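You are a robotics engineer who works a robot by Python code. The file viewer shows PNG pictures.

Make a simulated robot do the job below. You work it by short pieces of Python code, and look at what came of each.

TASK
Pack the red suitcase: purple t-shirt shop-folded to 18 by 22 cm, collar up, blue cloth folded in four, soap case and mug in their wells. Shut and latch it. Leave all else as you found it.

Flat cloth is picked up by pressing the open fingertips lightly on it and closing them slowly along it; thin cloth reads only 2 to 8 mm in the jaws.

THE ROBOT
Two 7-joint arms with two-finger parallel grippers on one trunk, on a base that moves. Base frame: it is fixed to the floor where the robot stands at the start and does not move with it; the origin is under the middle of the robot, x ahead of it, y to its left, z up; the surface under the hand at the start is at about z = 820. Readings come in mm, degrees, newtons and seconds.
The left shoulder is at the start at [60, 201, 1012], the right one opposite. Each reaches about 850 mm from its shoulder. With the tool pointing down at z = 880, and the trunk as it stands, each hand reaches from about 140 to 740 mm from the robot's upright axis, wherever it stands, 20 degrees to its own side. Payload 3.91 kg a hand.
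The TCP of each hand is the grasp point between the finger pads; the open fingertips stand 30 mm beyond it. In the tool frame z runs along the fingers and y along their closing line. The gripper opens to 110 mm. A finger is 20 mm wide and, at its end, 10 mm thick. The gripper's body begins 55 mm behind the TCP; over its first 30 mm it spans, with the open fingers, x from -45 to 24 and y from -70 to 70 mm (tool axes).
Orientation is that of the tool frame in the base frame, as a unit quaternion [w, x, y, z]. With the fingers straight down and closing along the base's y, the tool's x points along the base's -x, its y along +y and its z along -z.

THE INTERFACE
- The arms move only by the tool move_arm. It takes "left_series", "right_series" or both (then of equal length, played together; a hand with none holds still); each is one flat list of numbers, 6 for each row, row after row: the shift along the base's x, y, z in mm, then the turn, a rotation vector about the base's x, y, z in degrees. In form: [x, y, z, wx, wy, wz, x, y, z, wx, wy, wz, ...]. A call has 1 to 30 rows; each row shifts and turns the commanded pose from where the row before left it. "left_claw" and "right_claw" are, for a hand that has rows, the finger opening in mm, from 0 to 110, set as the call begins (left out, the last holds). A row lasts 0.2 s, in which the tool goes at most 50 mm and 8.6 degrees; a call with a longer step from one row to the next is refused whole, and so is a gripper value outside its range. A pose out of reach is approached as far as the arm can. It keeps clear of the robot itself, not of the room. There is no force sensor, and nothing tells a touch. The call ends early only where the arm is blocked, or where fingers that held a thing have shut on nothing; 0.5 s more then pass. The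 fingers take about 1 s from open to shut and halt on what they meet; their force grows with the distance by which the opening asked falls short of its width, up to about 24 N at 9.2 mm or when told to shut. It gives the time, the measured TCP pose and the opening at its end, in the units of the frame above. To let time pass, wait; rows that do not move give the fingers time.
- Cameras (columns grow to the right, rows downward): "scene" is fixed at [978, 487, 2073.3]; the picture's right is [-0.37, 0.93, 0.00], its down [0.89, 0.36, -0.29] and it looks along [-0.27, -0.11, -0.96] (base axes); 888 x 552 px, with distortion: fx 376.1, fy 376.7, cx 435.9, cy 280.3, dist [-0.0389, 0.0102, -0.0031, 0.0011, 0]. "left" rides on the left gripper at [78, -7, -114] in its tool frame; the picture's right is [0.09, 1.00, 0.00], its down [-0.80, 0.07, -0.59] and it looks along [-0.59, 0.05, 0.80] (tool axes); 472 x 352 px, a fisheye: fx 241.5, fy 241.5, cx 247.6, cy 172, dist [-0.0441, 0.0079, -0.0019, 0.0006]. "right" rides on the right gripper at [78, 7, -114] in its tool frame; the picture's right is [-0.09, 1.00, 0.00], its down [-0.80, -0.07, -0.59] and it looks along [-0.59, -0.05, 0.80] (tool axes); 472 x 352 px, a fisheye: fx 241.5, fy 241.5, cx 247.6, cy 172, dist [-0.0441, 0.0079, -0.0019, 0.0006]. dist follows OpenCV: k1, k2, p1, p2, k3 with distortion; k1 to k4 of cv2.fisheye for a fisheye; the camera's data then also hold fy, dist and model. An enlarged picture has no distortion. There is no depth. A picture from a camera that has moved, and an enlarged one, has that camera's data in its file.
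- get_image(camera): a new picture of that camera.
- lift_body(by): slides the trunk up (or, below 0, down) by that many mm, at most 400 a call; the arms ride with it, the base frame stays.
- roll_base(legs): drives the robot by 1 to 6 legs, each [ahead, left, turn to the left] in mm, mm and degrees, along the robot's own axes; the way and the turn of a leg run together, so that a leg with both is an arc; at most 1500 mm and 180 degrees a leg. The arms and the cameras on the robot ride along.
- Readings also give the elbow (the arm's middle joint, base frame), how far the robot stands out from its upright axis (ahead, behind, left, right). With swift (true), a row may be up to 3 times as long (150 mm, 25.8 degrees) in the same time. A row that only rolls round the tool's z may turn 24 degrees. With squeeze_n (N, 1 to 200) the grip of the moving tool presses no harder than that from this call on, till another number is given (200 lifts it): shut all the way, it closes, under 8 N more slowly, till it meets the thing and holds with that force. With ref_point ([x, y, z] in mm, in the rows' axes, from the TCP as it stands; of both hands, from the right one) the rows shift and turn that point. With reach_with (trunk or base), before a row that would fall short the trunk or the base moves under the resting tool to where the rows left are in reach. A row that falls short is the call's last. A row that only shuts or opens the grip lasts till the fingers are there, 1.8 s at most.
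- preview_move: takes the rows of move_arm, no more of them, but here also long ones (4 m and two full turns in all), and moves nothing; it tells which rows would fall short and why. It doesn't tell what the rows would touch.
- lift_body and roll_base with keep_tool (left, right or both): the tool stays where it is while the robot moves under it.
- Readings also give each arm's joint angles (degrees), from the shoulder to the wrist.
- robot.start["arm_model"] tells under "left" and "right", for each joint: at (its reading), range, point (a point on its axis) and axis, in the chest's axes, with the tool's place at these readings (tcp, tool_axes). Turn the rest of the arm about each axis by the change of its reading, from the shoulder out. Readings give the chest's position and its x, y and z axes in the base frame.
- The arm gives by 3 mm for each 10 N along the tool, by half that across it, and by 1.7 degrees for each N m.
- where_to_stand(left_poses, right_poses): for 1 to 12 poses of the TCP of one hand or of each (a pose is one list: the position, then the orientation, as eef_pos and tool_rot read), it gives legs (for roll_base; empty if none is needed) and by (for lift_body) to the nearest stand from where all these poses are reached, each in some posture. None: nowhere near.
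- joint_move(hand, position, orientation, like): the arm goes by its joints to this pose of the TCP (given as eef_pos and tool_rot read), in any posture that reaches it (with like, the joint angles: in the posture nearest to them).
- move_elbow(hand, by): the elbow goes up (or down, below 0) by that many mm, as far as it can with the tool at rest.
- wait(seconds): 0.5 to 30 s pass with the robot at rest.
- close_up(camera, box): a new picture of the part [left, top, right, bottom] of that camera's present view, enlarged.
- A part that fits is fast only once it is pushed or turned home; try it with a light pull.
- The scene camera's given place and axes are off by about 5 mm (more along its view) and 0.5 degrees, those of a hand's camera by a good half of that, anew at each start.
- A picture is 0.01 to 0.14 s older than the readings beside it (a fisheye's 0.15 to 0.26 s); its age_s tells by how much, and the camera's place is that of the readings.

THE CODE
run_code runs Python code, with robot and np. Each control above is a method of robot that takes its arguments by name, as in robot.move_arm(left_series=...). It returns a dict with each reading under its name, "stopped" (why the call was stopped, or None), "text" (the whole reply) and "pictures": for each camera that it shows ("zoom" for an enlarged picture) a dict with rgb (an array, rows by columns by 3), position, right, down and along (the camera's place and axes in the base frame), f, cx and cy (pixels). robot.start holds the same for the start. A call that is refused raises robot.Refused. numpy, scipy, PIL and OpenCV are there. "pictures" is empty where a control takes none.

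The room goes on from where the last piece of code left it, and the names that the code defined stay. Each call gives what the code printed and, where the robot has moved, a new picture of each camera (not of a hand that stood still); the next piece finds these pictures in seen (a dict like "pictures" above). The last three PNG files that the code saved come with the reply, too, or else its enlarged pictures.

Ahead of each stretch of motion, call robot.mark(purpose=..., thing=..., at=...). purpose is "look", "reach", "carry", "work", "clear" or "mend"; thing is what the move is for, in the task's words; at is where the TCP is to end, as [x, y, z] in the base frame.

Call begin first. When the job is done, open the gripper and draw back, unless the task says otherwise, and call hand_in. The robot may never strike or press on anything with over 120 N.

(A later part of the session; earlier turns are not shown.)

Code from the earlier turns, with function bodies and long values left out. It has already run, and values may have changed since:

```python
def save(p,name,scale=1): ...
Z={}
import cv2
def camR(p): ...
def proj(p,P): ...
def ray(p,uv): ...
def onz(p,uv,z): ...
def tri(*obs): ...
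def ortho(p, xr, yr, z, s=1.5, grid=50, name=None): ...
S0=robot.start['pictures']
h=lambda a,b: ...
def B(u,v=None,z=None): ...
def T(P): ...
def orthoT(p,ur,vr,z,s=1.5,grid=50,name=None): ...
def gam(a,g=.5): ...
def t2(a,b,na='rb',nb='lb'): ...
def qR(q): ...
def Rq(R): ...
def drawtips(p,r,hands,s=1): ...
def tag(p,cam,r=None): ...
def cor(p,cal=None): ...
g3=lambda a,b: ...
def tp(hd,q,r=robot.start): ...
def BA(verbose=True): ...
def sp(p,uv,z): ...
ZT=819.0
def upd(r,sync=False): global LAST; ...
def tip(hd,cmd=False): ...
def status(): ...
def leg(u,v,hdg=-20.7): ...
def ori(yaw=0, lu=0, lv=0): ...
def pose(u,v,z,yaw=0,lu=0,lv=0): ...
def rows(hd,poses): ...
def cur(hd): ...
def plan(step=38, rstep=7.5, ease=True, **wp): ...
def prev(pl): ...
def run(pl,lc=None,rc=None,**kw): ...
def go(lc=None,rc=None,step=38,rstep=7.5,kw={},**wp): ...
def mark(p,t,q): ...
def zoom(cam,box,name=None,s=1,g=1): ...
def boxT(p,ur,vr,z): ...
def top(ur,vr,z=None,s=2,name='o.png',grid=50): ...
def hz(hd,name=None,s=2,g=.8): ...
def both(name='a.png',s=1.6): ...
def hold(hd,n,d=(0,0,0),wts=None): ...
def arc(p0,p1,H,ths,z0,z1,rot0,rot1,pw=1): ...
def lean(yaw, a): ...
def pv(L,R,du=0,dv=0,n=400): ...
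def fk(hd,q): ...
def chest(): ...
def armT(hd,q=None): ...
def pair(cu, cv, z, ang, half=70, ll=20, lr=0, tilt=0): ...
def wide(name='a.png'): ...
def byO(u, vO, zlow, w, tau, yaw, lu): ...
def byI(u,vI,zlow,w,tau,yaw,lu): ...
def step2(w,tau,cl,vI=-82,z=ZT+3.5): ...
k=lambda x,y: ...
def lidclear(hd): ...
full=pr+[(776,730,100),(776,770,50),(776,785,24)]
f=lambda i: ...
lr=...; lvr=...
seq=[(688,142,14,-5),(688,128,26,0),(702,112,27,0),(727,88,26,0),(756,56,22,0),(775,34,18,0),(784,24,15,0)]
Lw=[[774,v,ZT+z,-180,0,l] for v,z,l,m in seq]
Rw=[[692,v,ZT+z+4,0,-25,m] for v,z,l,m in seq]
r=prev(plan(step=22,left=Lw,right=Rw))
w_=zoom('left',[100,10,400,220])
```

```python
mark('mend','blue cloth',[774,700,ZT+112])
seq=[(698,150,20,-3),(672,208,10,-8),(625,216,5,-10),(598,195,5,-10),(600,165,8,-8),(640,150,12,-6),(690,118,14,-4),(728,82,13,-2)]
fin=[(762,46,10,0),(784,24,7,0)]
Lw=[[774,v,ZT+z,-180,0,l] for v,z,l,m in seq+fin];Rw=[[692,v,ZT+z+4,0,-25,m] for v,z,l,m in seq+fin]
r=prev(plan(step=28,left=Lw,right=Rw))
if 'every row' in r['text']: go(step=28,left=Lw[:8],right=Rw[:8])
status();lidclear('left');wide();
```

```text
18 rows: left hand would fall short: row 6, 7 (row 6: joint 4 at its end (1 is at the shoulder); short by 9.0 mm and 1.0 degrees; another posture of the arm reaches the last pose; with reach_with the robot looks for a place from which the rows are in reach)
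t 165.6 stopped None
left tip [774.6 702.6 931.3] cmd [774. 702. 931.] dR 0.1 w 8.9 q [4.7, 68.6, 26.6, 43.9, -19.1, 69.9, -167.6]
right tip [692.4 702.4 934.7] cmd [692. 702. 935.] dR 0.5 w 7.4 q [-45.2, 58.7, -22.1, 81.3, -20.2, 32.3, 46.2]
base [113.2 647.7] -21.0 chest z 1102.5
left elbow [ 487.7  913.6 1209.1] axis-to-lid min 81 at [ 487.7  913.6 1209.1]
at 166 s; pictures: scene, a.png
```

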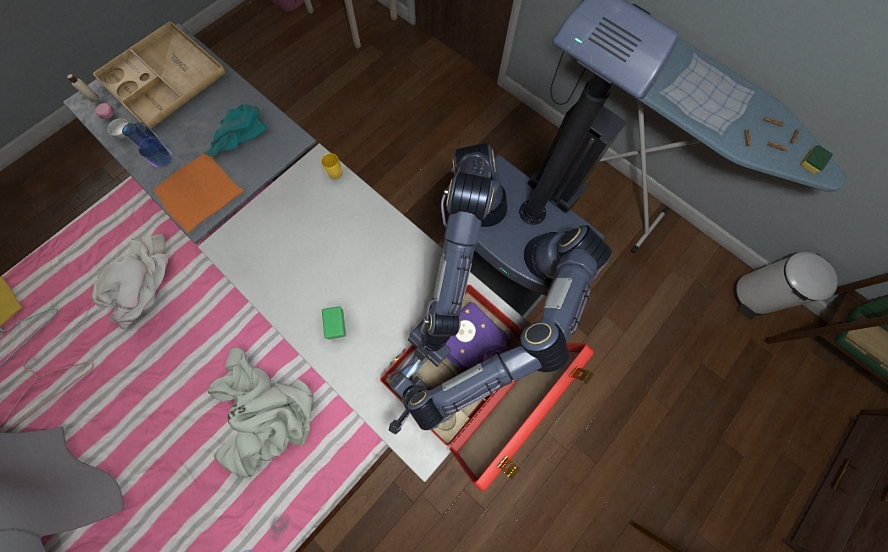

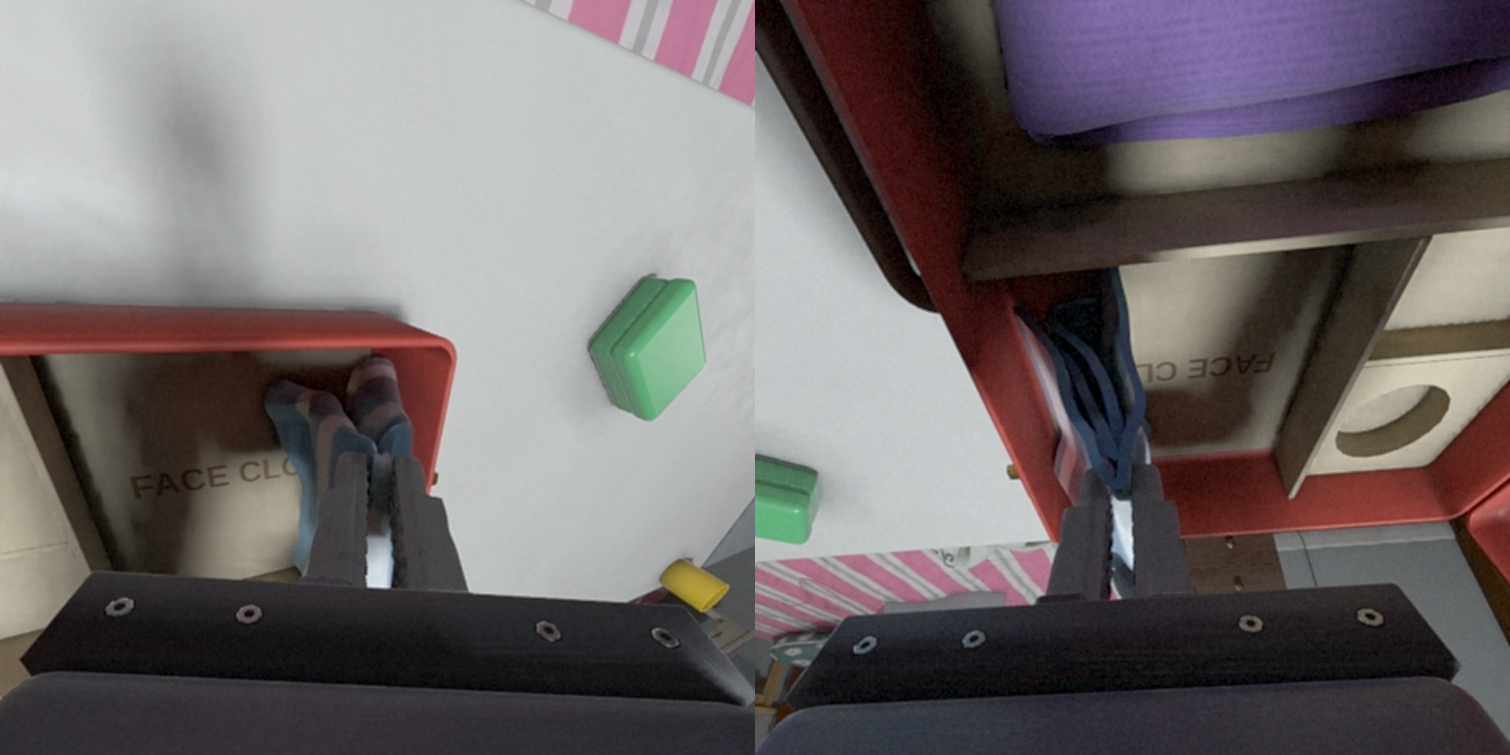

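```python
seq=[(696,150,24,-3),(672,208,20,-8),(630,214,20,-10),(606,195,20,-10),(606,165,22,-8),(642,150,22,-6),(690,118,18,-4),(728,82,14,-2)]
Lw=[[774,v,ZT+z,-180,0,l] for v,z,l,m in seq+fin];Rw=[[692,v,ZT+z+4,0,-25,m] for v,z,l,m in seq+fin]
r=prev(plan(step=28,left=Lw,right=Rw))
if 'every row' in r['text']: go(step=28,left=Lw[:8],right=Rw[:8])
status();lidclear('left');wide();
```

```text
17 rows: every row is in reach
t 168.9 stopped None
left tip [774.3 728.2 901. ] cmd [774. 728. 901.] dR 0.5 w 8.6 q [0.7, 69.5, 19.6, 44.0, -25.7, 70.0, -164.1]
right tip [692.  727.8 904.2] cmd [692. 728. 905.] dR 0.1 w 7.3 q [-46.1, 63.9, -22.7, 79.1, -17.0, 29.0, 47.0]
base [113.2 647.6] -21.0 chest z 1102.6
left elbow [ 490.6  891.4 1212. ] axis-to-lid min 103 at [ 490.6  891.4 1212. ]
at 169 s; pictures: scene, right, left, a.png
```

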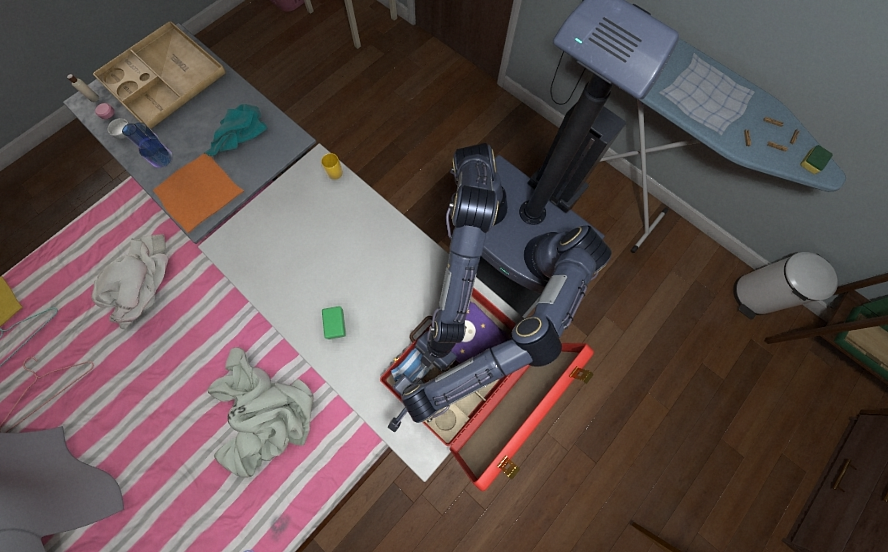

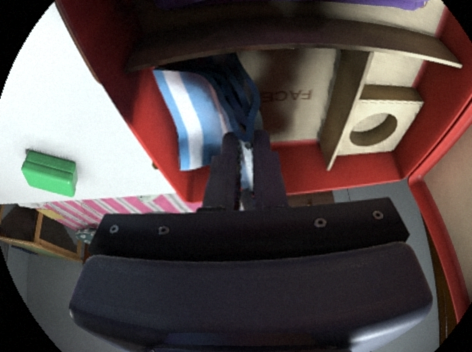

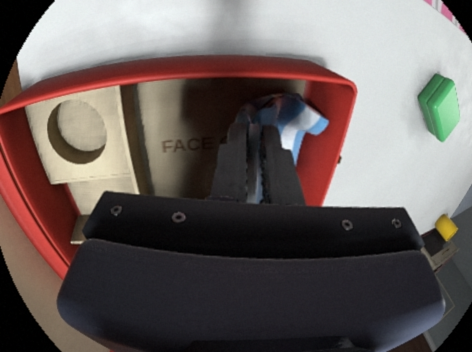

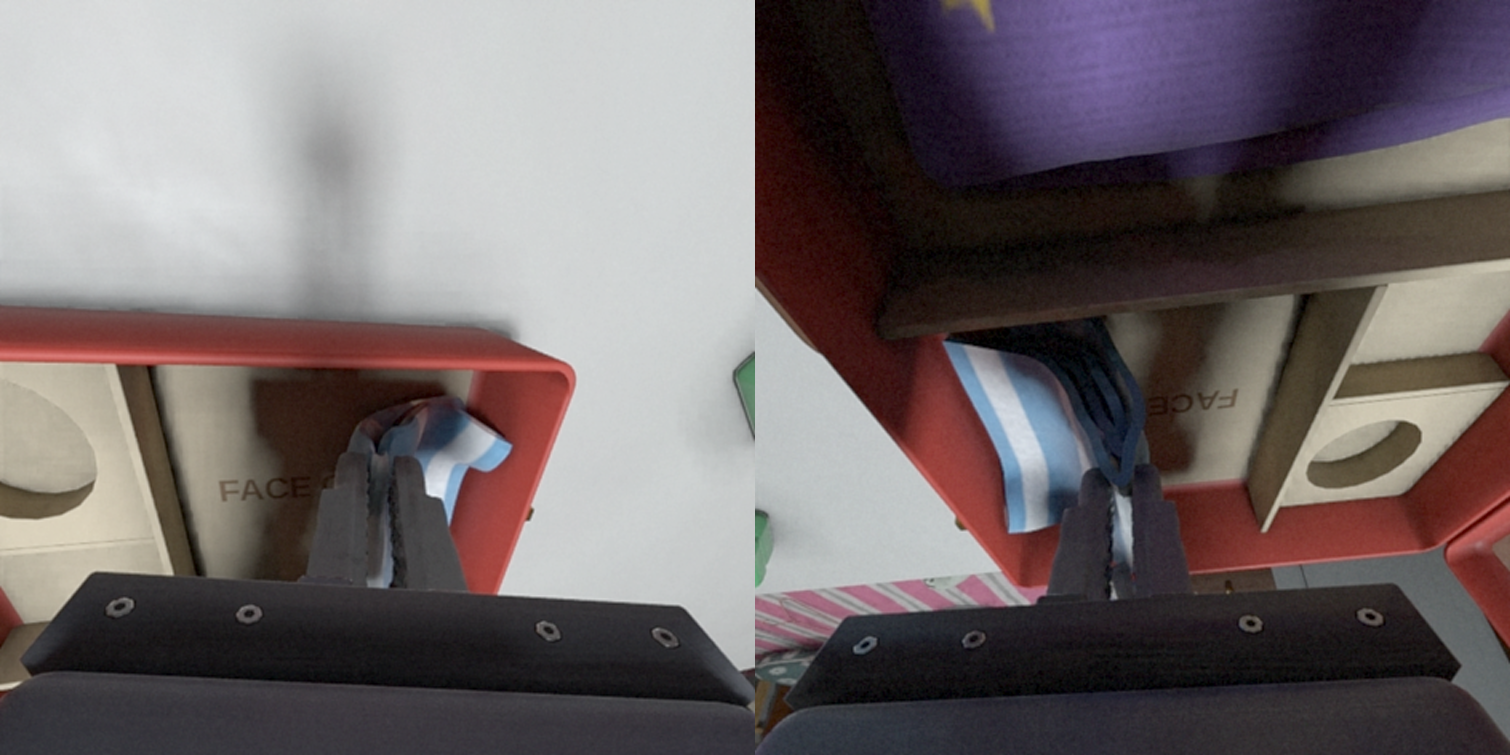

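```python
mark('carry','blue cloth',[774,786,ZT+26])
fin=[(760,50,10,0),(786,27,7,0)]
go(step=22,left=[[774,v,ZT+z,-180,0,l] for v,z,l,m in fin],right=[[692,v,ZT+z+4,0,-25,m] for v,z,l,m in fin])
status();lidclear('left');wide();p=top((620,840),(630,860),z=ZT+18,s=3,grid=20)
```

```text
t 170.4 stopped None
left tip [774.2 785.8 846.7] cmd [774. 786. 846.] dR 0.6 w 8.6 q [3.7, 72.1, 15.4, 44.7, -29.8, 67.1, -165.9]
right tip [692.5 786.8 849.4] cmd [692. 786. 850.] dR 0.4 w 7.2 q [-49.1, 77.0, -23.5, 67.2, -15.8, 32.0, 52.6]
base [113.2 647.6] -21.1 chest z 1102.6
left elbow [ 494.9  902.4 1192.6] axis-to-lid min 87 at [ 494.9  902.4 1192.6]
at 170 s; pictures: scene, right, left, a.png, o.png
```

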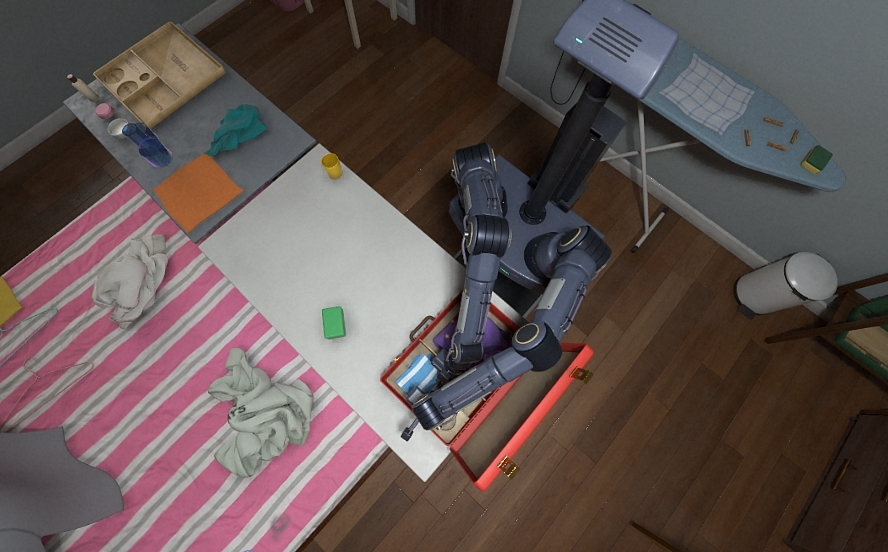

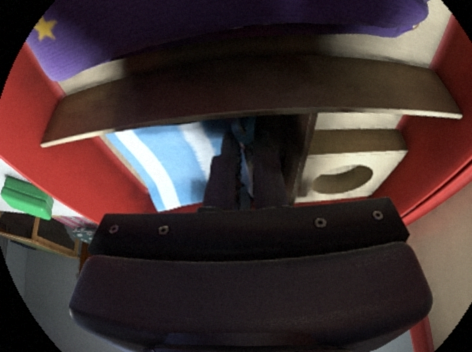

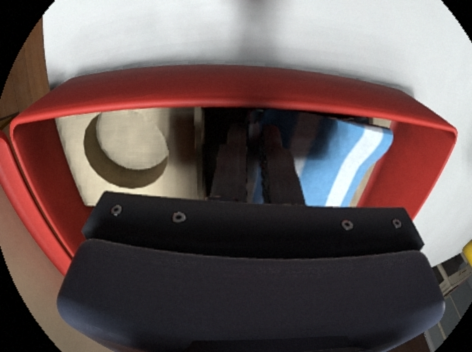

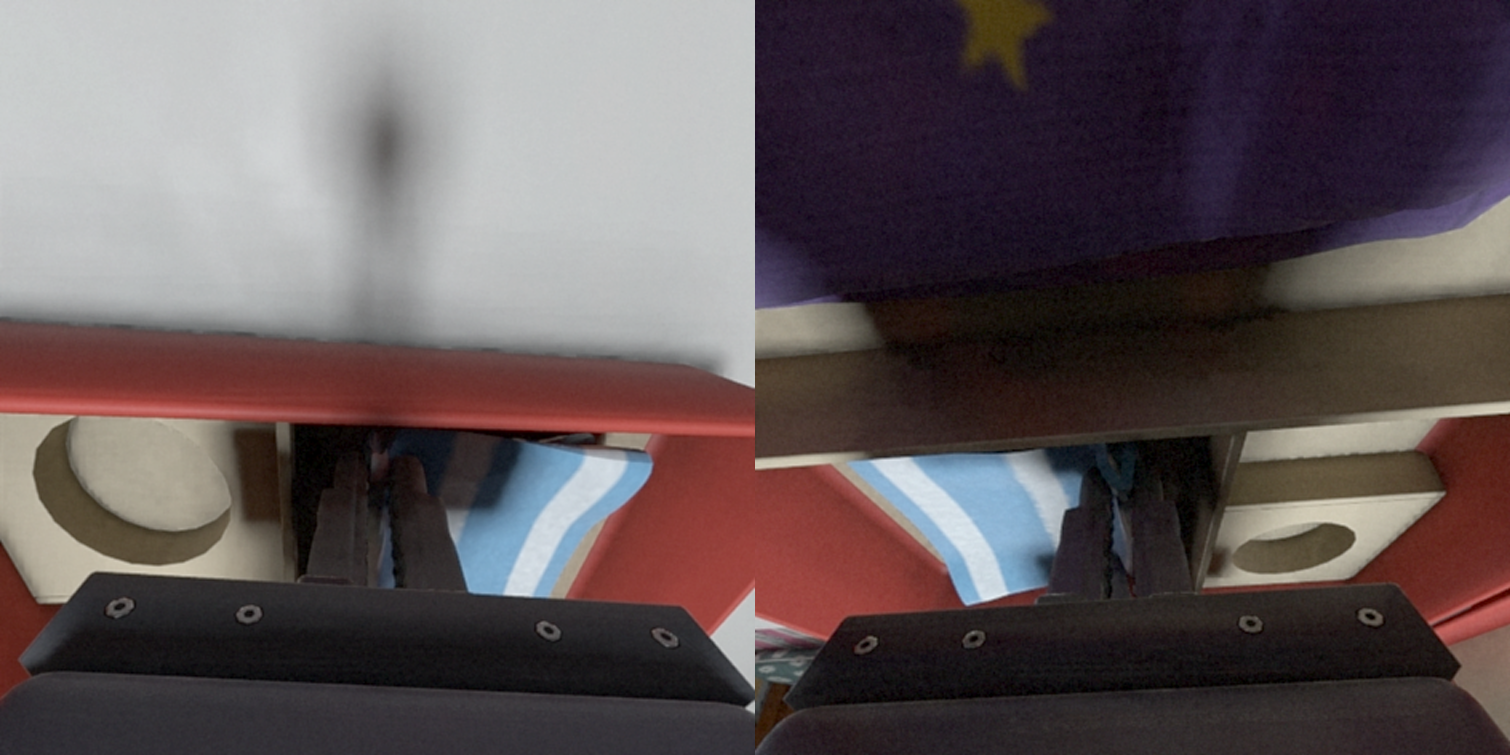

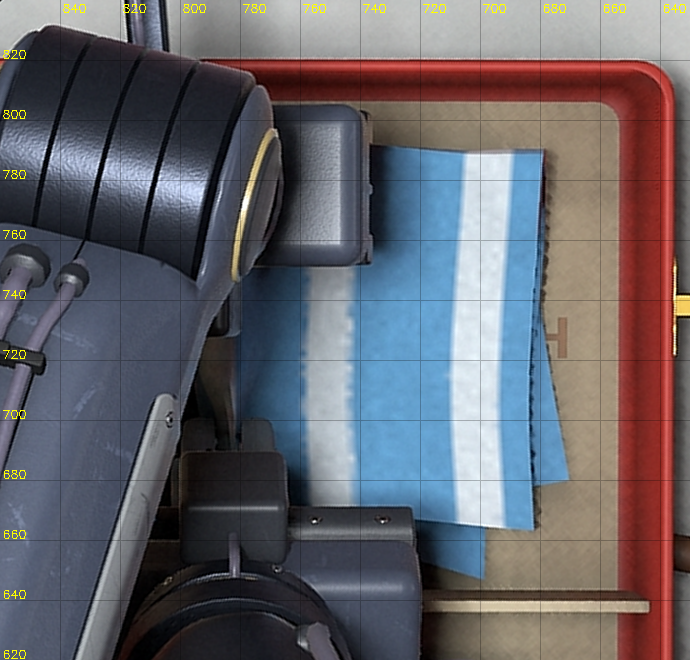

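```python
mark('clear','blue cloth',[760,740,ZT+130])
run(dict(left=hold('left',2,(0,-3,0)),right=hold('right',2,(0,-3,0))),20,20)
go(step=26,left=[[774,785,ZT+62,-180,0,6],[770,745,ZT+125,-172,-2,3],[764,690,ZT+145,-160,-5,0]],right=[[686,784,ZT+66,0,-25,0],[650,720,ZT+130,0,-24,-4],[590,610,ZT+150,0,-20,-4]])
status();lidclear('left');p=top((620,840),(630,940),z=ZT+18,s=3,grid=20);wide();
```

```text
t 174.8 stopped None
left tip [763.9 690.5 964.2] cmd [764. 690. 964.] dR 0.1 w 19.7 q [-13.8, 64.5, 9.5, 46.1, -30.6, 73.5, -132.6]
right tip [590.2 610.6 969.2] cmd [590. 610. 969.] dR 0.5 w 20.2 q [-44.8, 36.2, -23.1, 109.0, -20.6, 26.6, 40.7]
base [113.2 647.7] -21.0 chest z 1102.7
left elbow [ 469.4  828.  1264.2] axis-to-lid min 161 at [ 361.6  835.4 1205.5]
at 175 s; pictures: scene, right, left, o.png, a.png
```

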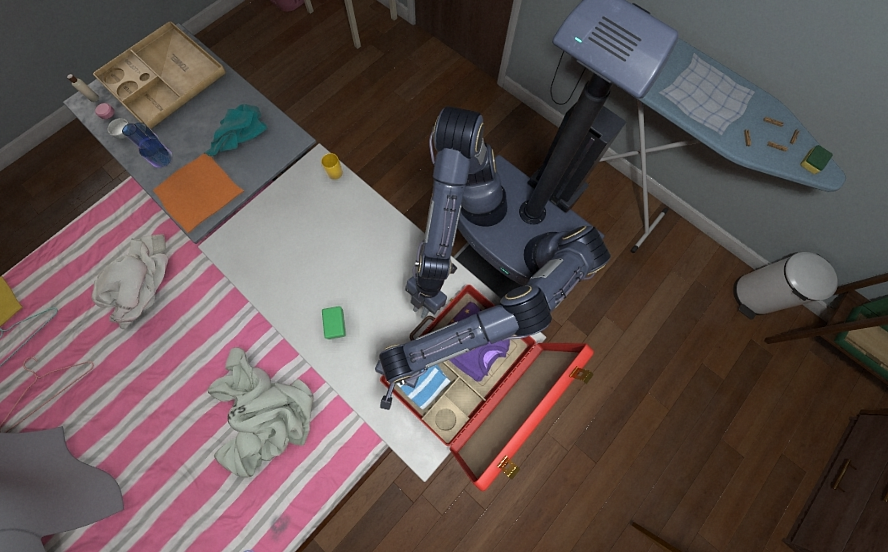

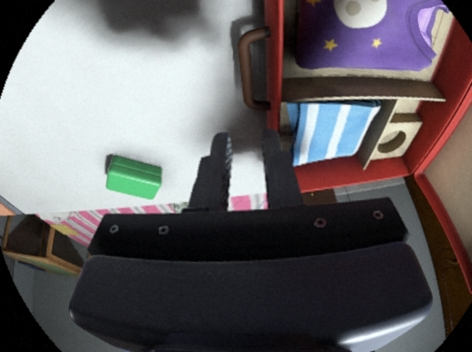

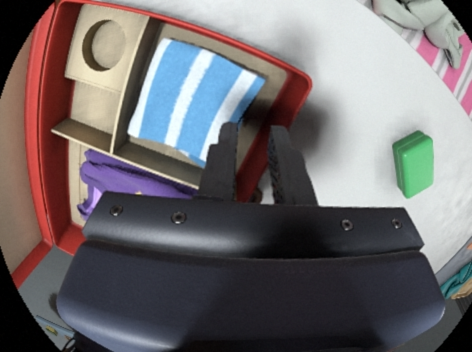

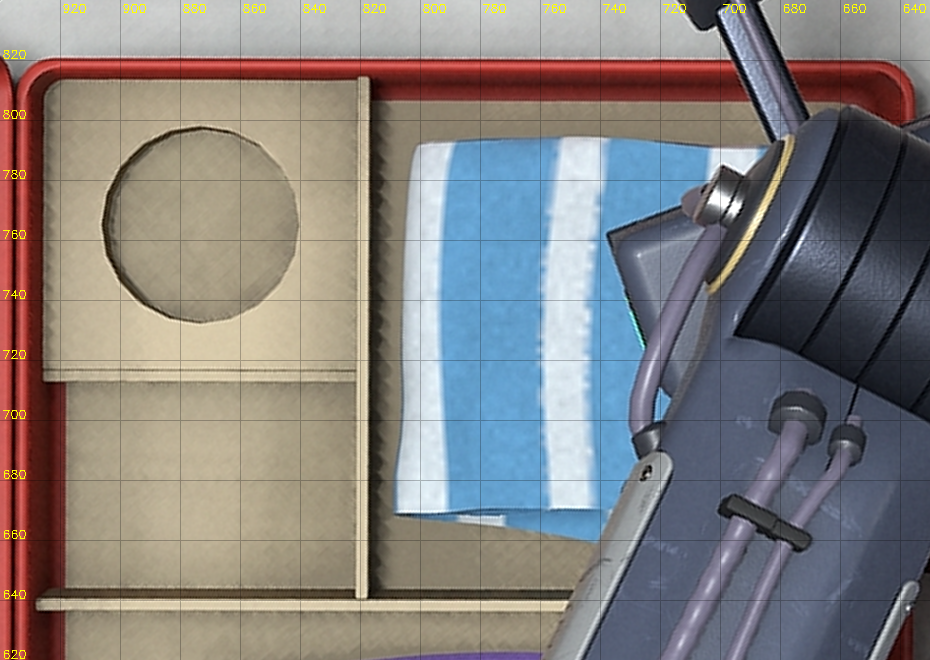

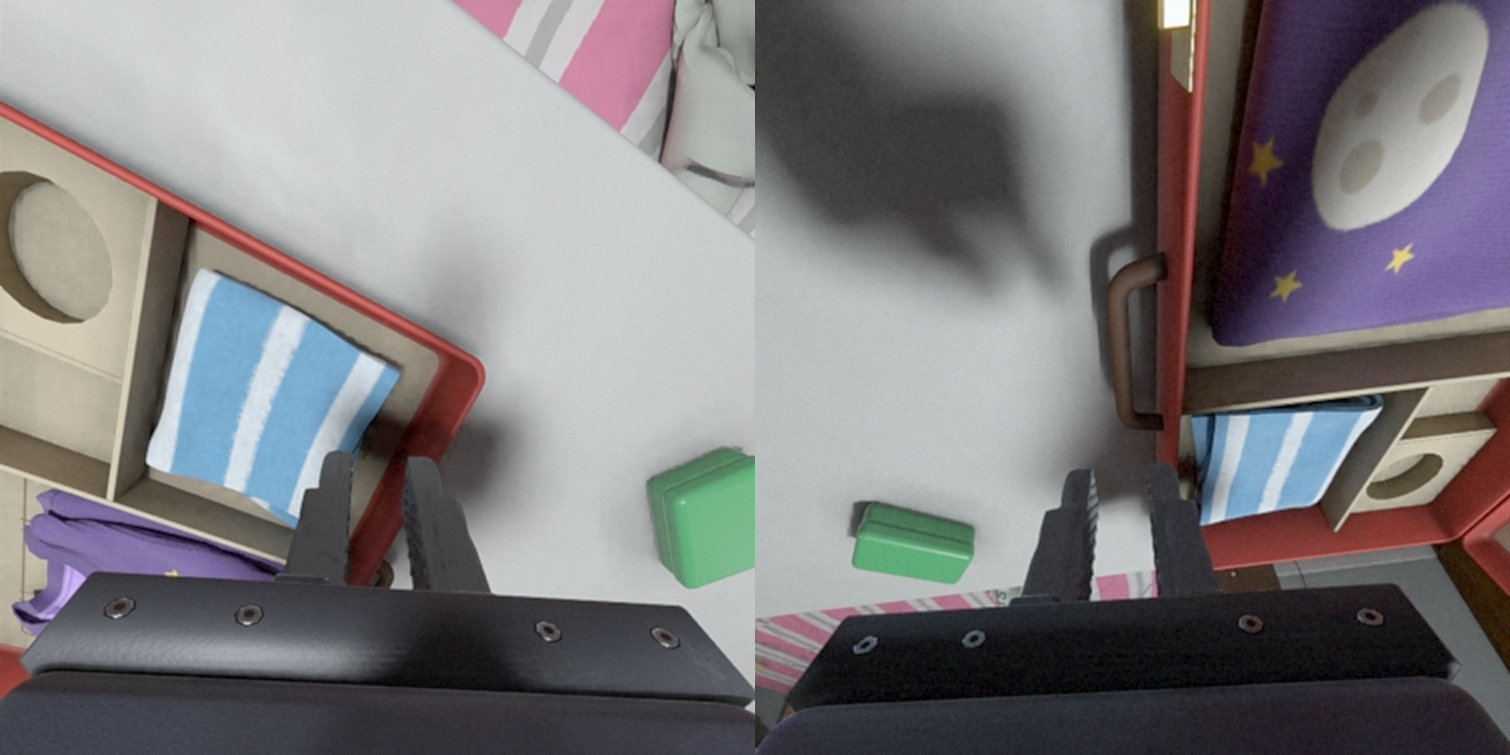

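```python
Z['soS']=zoom('scene',[310,298,356,346],'a.png')
Z['soL']=zoom('left',[375,115,455,210]);Z['soR']=zoom('right',[95,140,175,210])
save(np.hstack([cv2.resize(gam(Z[x]['rgb'],.9),None,fx=1.6,fy=1.6,interpolation=cv2.INTER_CUBIC) for x in('soL','soR')]),'b.png')
Z['weL']=zoom('left',[40,0,170,160]);Z['weR']=zoom('right',[350,70,460,180])
save(np.hstack([cv2.resize(gam(Z[x]['rgb'],.8),None,fx=1.6,fy=1.6,interpolation=cv2.INTER_CUBIC) for x in('weL','weR')]),'c.png')
```

```text
at 175 s; pictures: a.png, b.png, c.png
```

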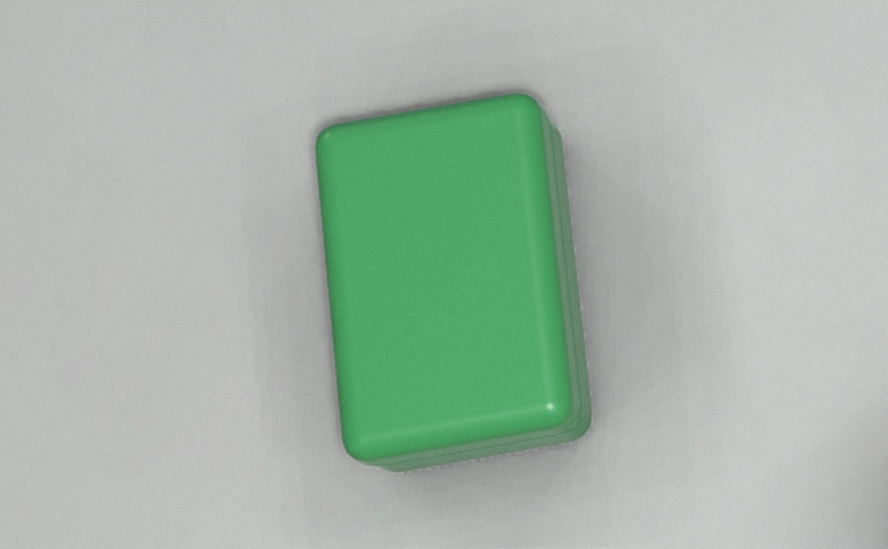

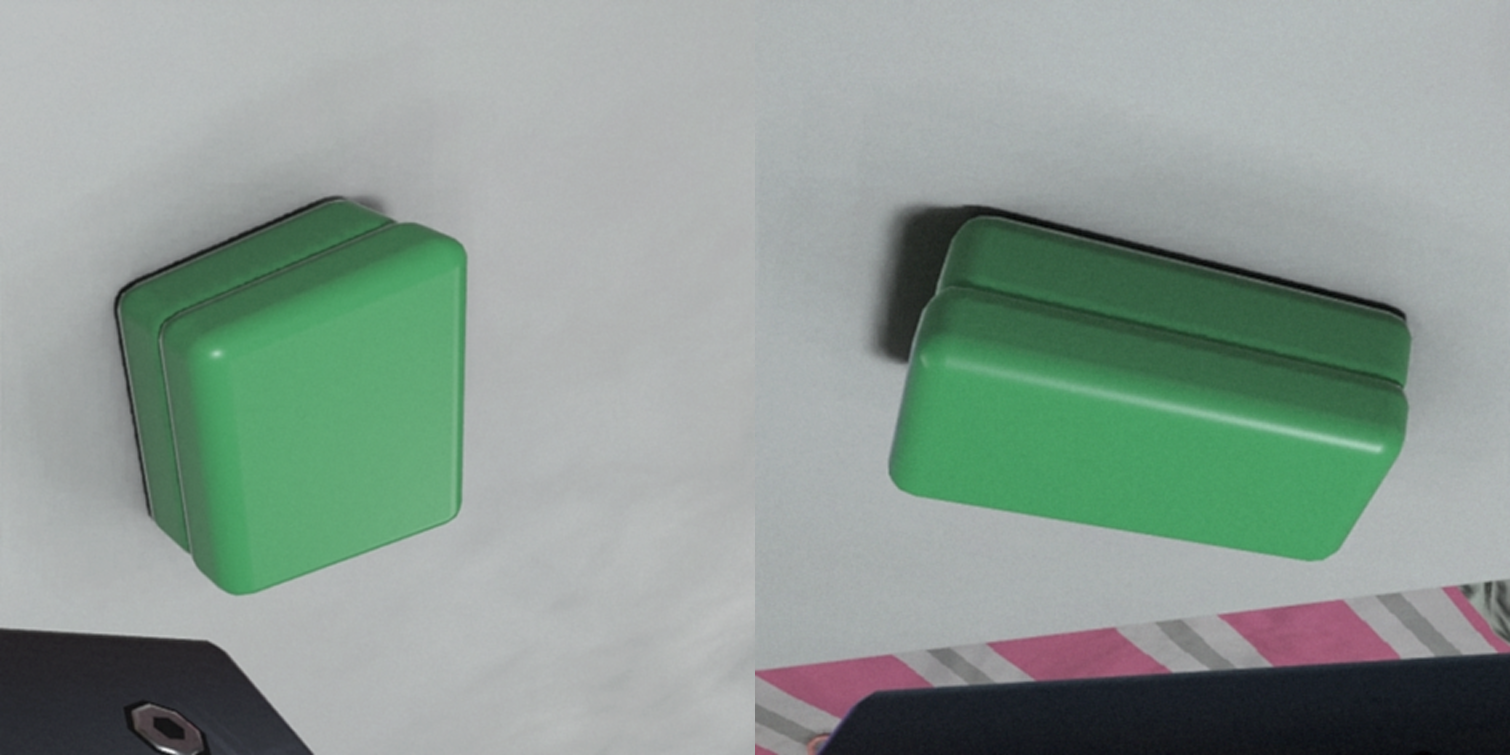

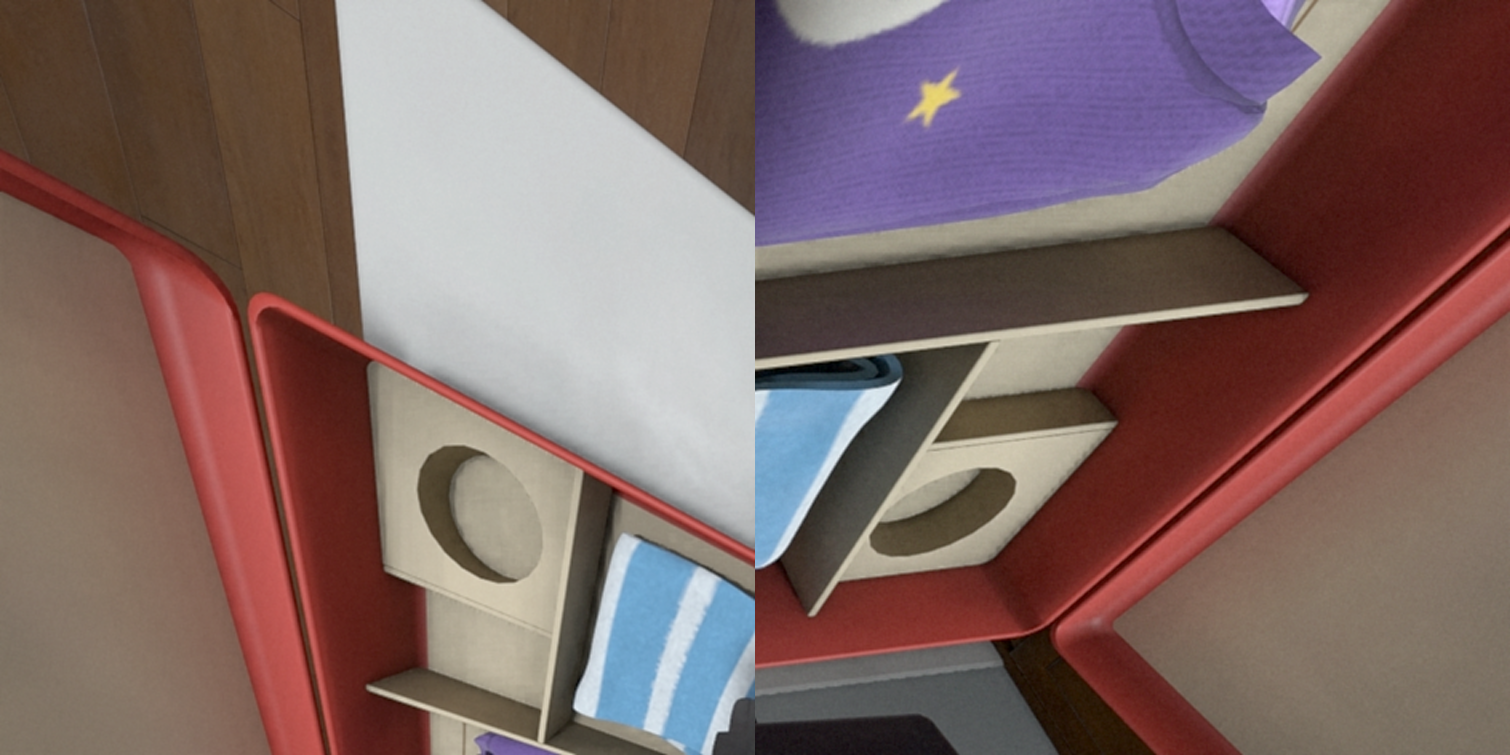

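```python
status()
```

```text
t 174.8 stopped None
left tip [763.9 690.5 964.2] cmd [764. 690. 964.] dR 0.1 w 19.7 q [-13.8, 64.5, 9.5, 46.1, -30.6, 73.5, -132.6]
right tip [590.2 610.6 969.2] cmd [590. 610. 969.] dR 0.5 w 20.2 q [-44.8, 36.2, -23.1, 109.0, -20.6, 26.6, 40.7]
base [113.2 647.7] -21.0 chest z 1102.7
at 175 s; pictures: none, as the robot has not moved
```

```python
p=top((340,950),(-180,1050),ZT+20,1.2,'o.png',100)
a,b=both('a.png')
save(Z['soS'],'s.png',1.5)
```

```text
at 175 s; pictures: o.png, a.png, s.png
```

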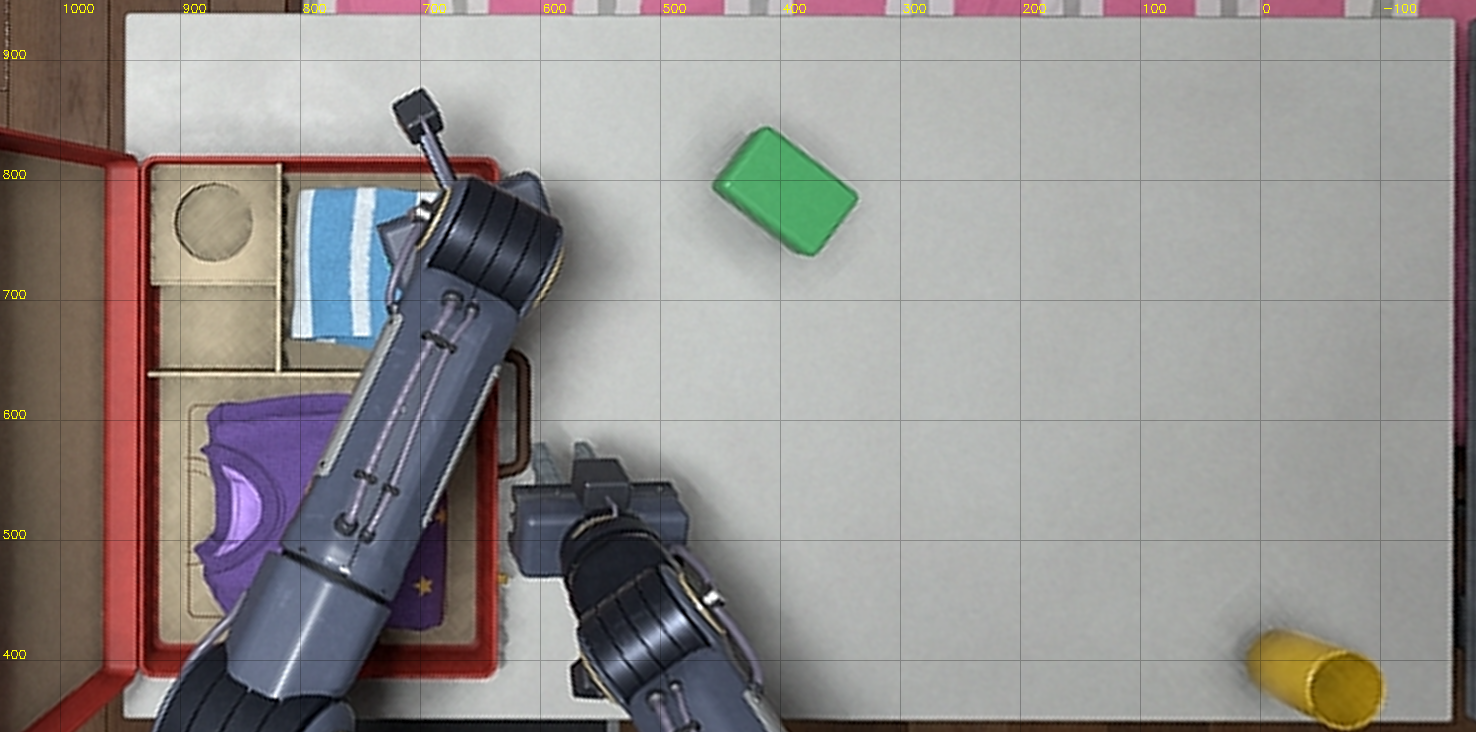

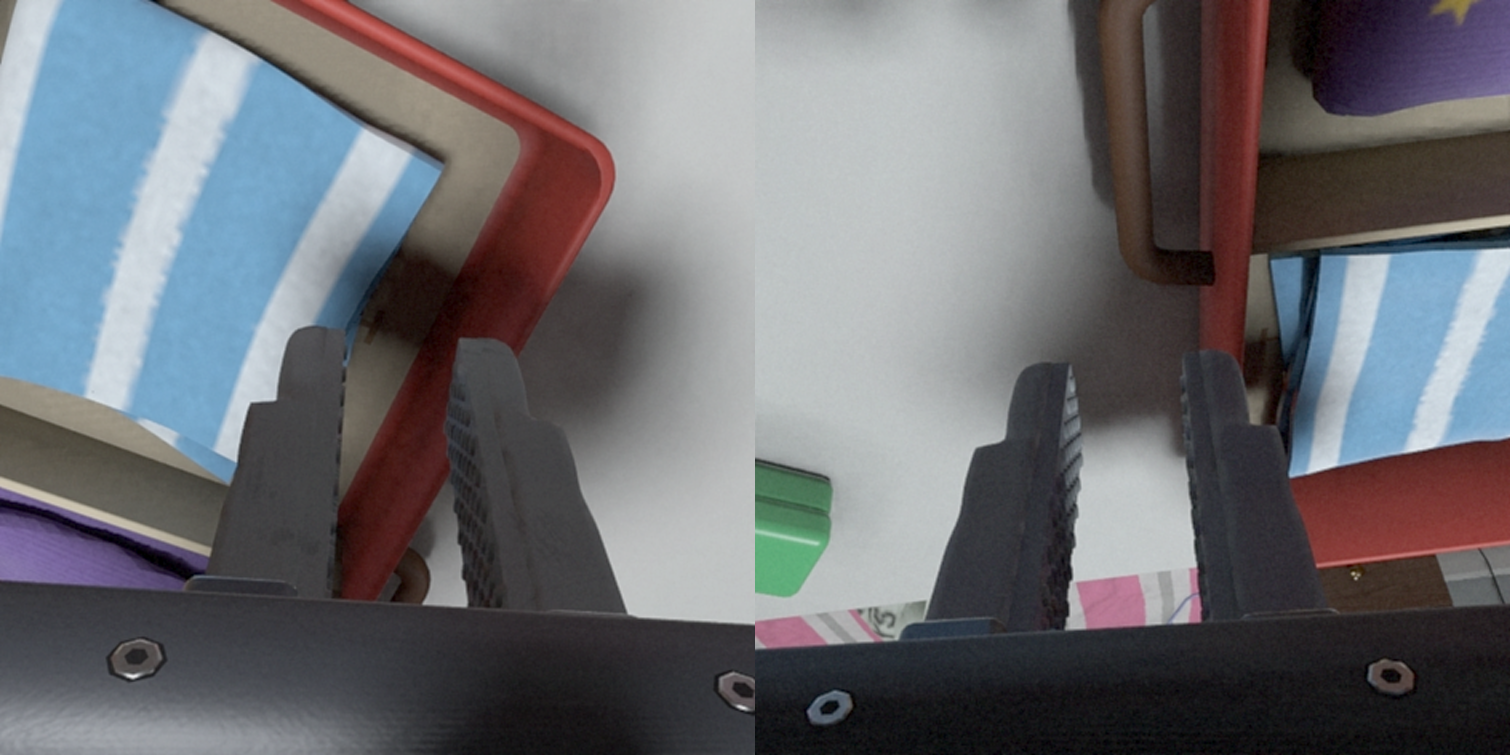

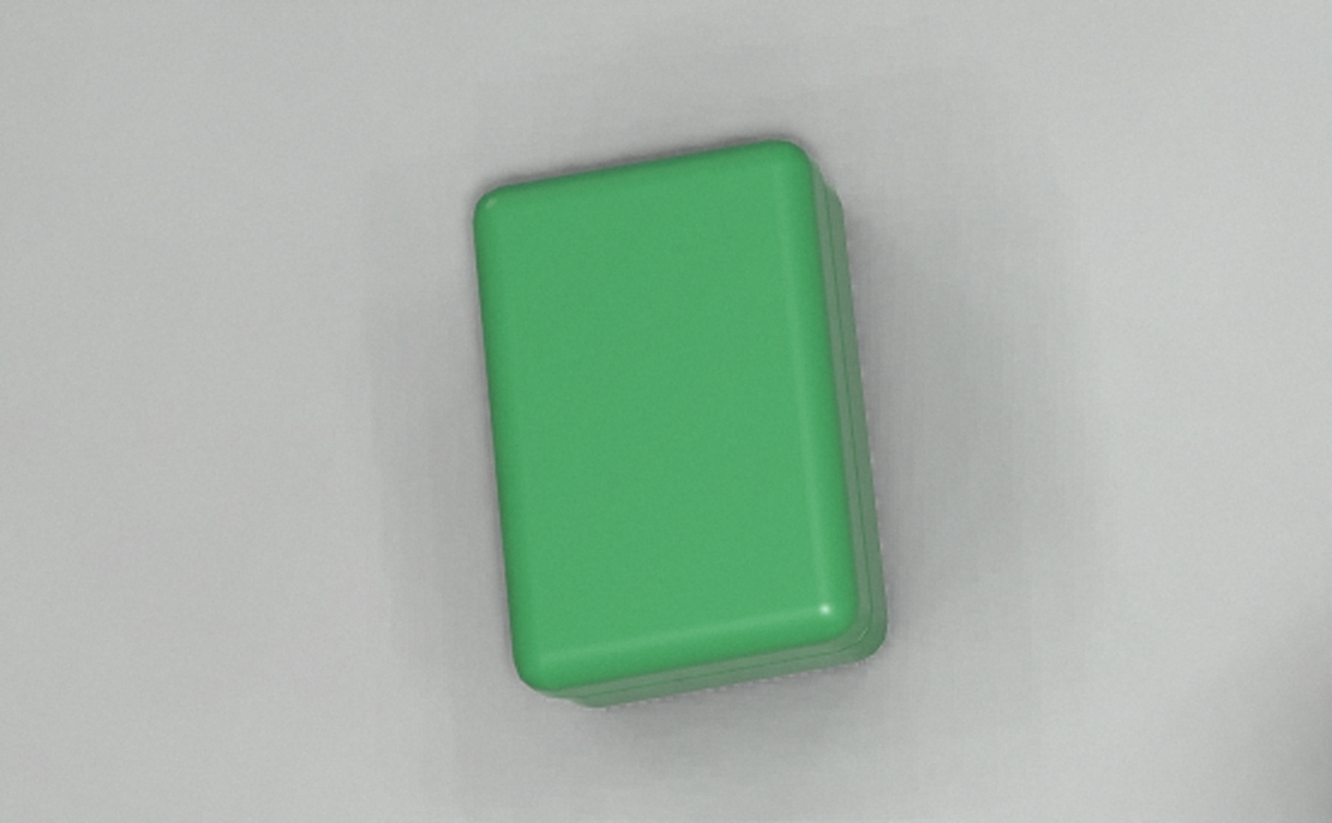

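```python
from scipy.optimize import least_squares
def gmask(p):
    a=p['rgb'].astype(float);g=a[...,1]-(a[...,0]+a[...,2])/2
    m=(g/(a.sum(2)/3+20)>0.12).astype(np.uint8)
    m=cv2.morphologyEx(m,cv2.MORPH_OPEN,np.ones((3,3),np.uint8))
    c=max(cv2.findContours(m,cv2.RETR_EXTERNAL,cv2.CHAIN_APPROX_NONE)[0],key=cv2.contourArea)[:,0].astype(float)
    return c
def sph(n=60):
    i=np.arange(n)+.5;z=1-2*i/n;ph=i*np.pi*(1+5**.5);return np.c_[np.sqrt(1-z*z)*np.cos(ph),np.sqrt(1-z*z)*np.sin(ph),z]
SP=sph(200)
def boxpts(x):
    u,v,a,L_,W_,H_,r=x;c,s=np.cos(np.radians(a)),np.sin(np.radians(a))
    P=np.array([[i*(L_/2-r),j*(W_/2-r),z] for i in(-1,1) for j in(-1,1) for z in (r,H_-r)])
    P=(P[:,None]+r*SP[None]).reshape(-1,3)
    return np.c_[u+c*P[:,0]-s*P[:,1],v+s*P[:,0]+c*P[:,1],819.6+P[:,2]]
ims=[]
for n in('soS','soL','soR'):
    p=Z[n];c=gmask(p);im=p['rgb'].copy();cv2.polylines(im,[c.astype(np.int32)],True,(255,0,0),1);ims.append(cv2.resize(im,None,fx=500/im.shape[0],fy=500/im.shape[0]))
save(np.hstack(ims),'a.png')
```

```text
at 175 s; pictures: a.png
```

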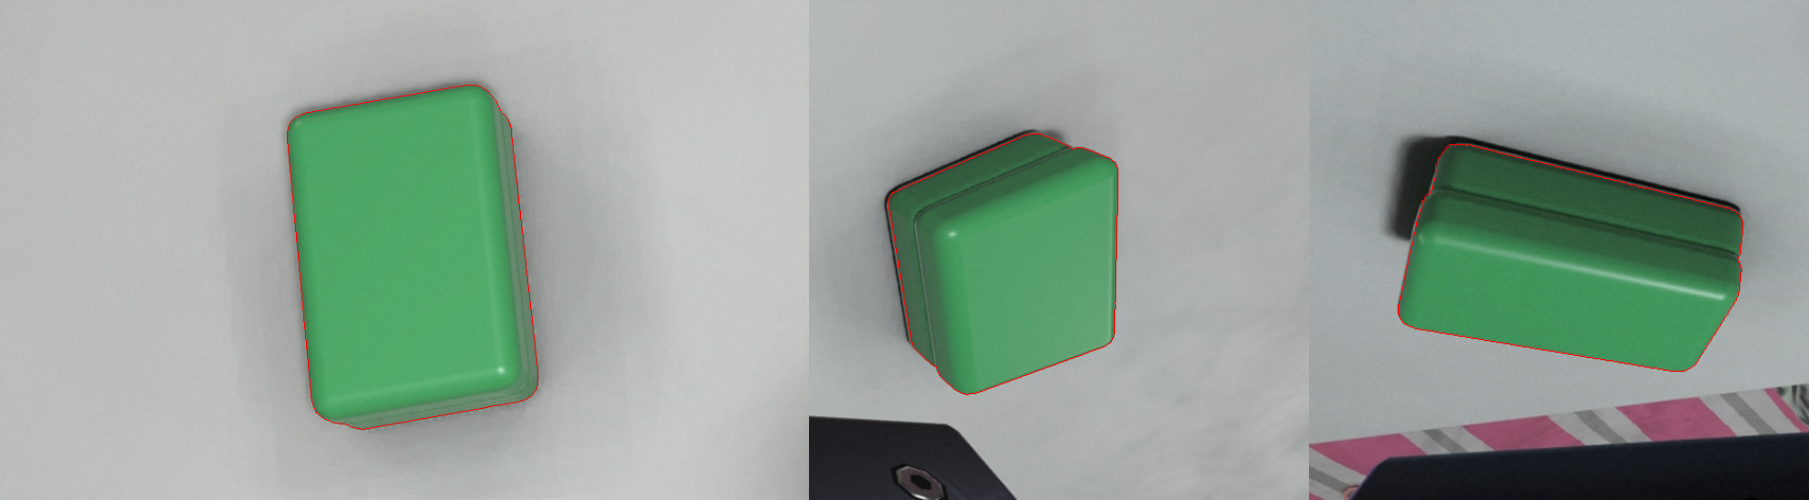

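```python
ANG=np.radians(np.arange(0,360,6));DIR=np.c_[np.cos(ANG),np.sin(ANG)]
def supp(c): return (c@DIR.T).max(0)
obs=[(cor(Z[n]),supp(gmask(Z[n]))+.5) for n in('soS','soL','soR')]
def res(x):
    o=[]
    for i,(p,s) in enumerate(obs):
        q=proj(p,B(boxpts(x[:7])));sc=np.linalg.norm(p['position']-B(x[0],x[1],840))/p['f']
        off=x[7+2*i:9+2*i];o+=list((supp(q)-s)*sc+DIR@off)+list(off*.7)
    return np.array(o)
r=least_squares(res,[795,392,55,95,63,38,5,0,0,0,0,0,0],diff_step=1e-4,x_scale=1);print(r.x.round(1),np.sqrt(np.mean(r.fun**2)))
SOAP=r.x
p=zoom('scene',boxT(S0['scene'],(620,830),(790,950),ZT+30));Z['weS']=p;save(p,'s.png',1.6)
orthoT(cor(p),(620,830),(790,950),ZT+30,5,20,'o.png')
save(np.hstack([cv2.resize(gam(Z[x]['rgb'],.7),None,fx=1.6,fy=1.6,interpolation=cv2.INTER_CUBIC)[:750] for x in('weL','weR')]),'a.png')
```

```text
[790.1 400.   52.5  98.8  64.4  41.5   6.6  -1.5  -0.6  -0.3   1.7   2.1   2.6] 0.49556164659582985
at 175 s; pictures: s.png, o.png, a.png
```

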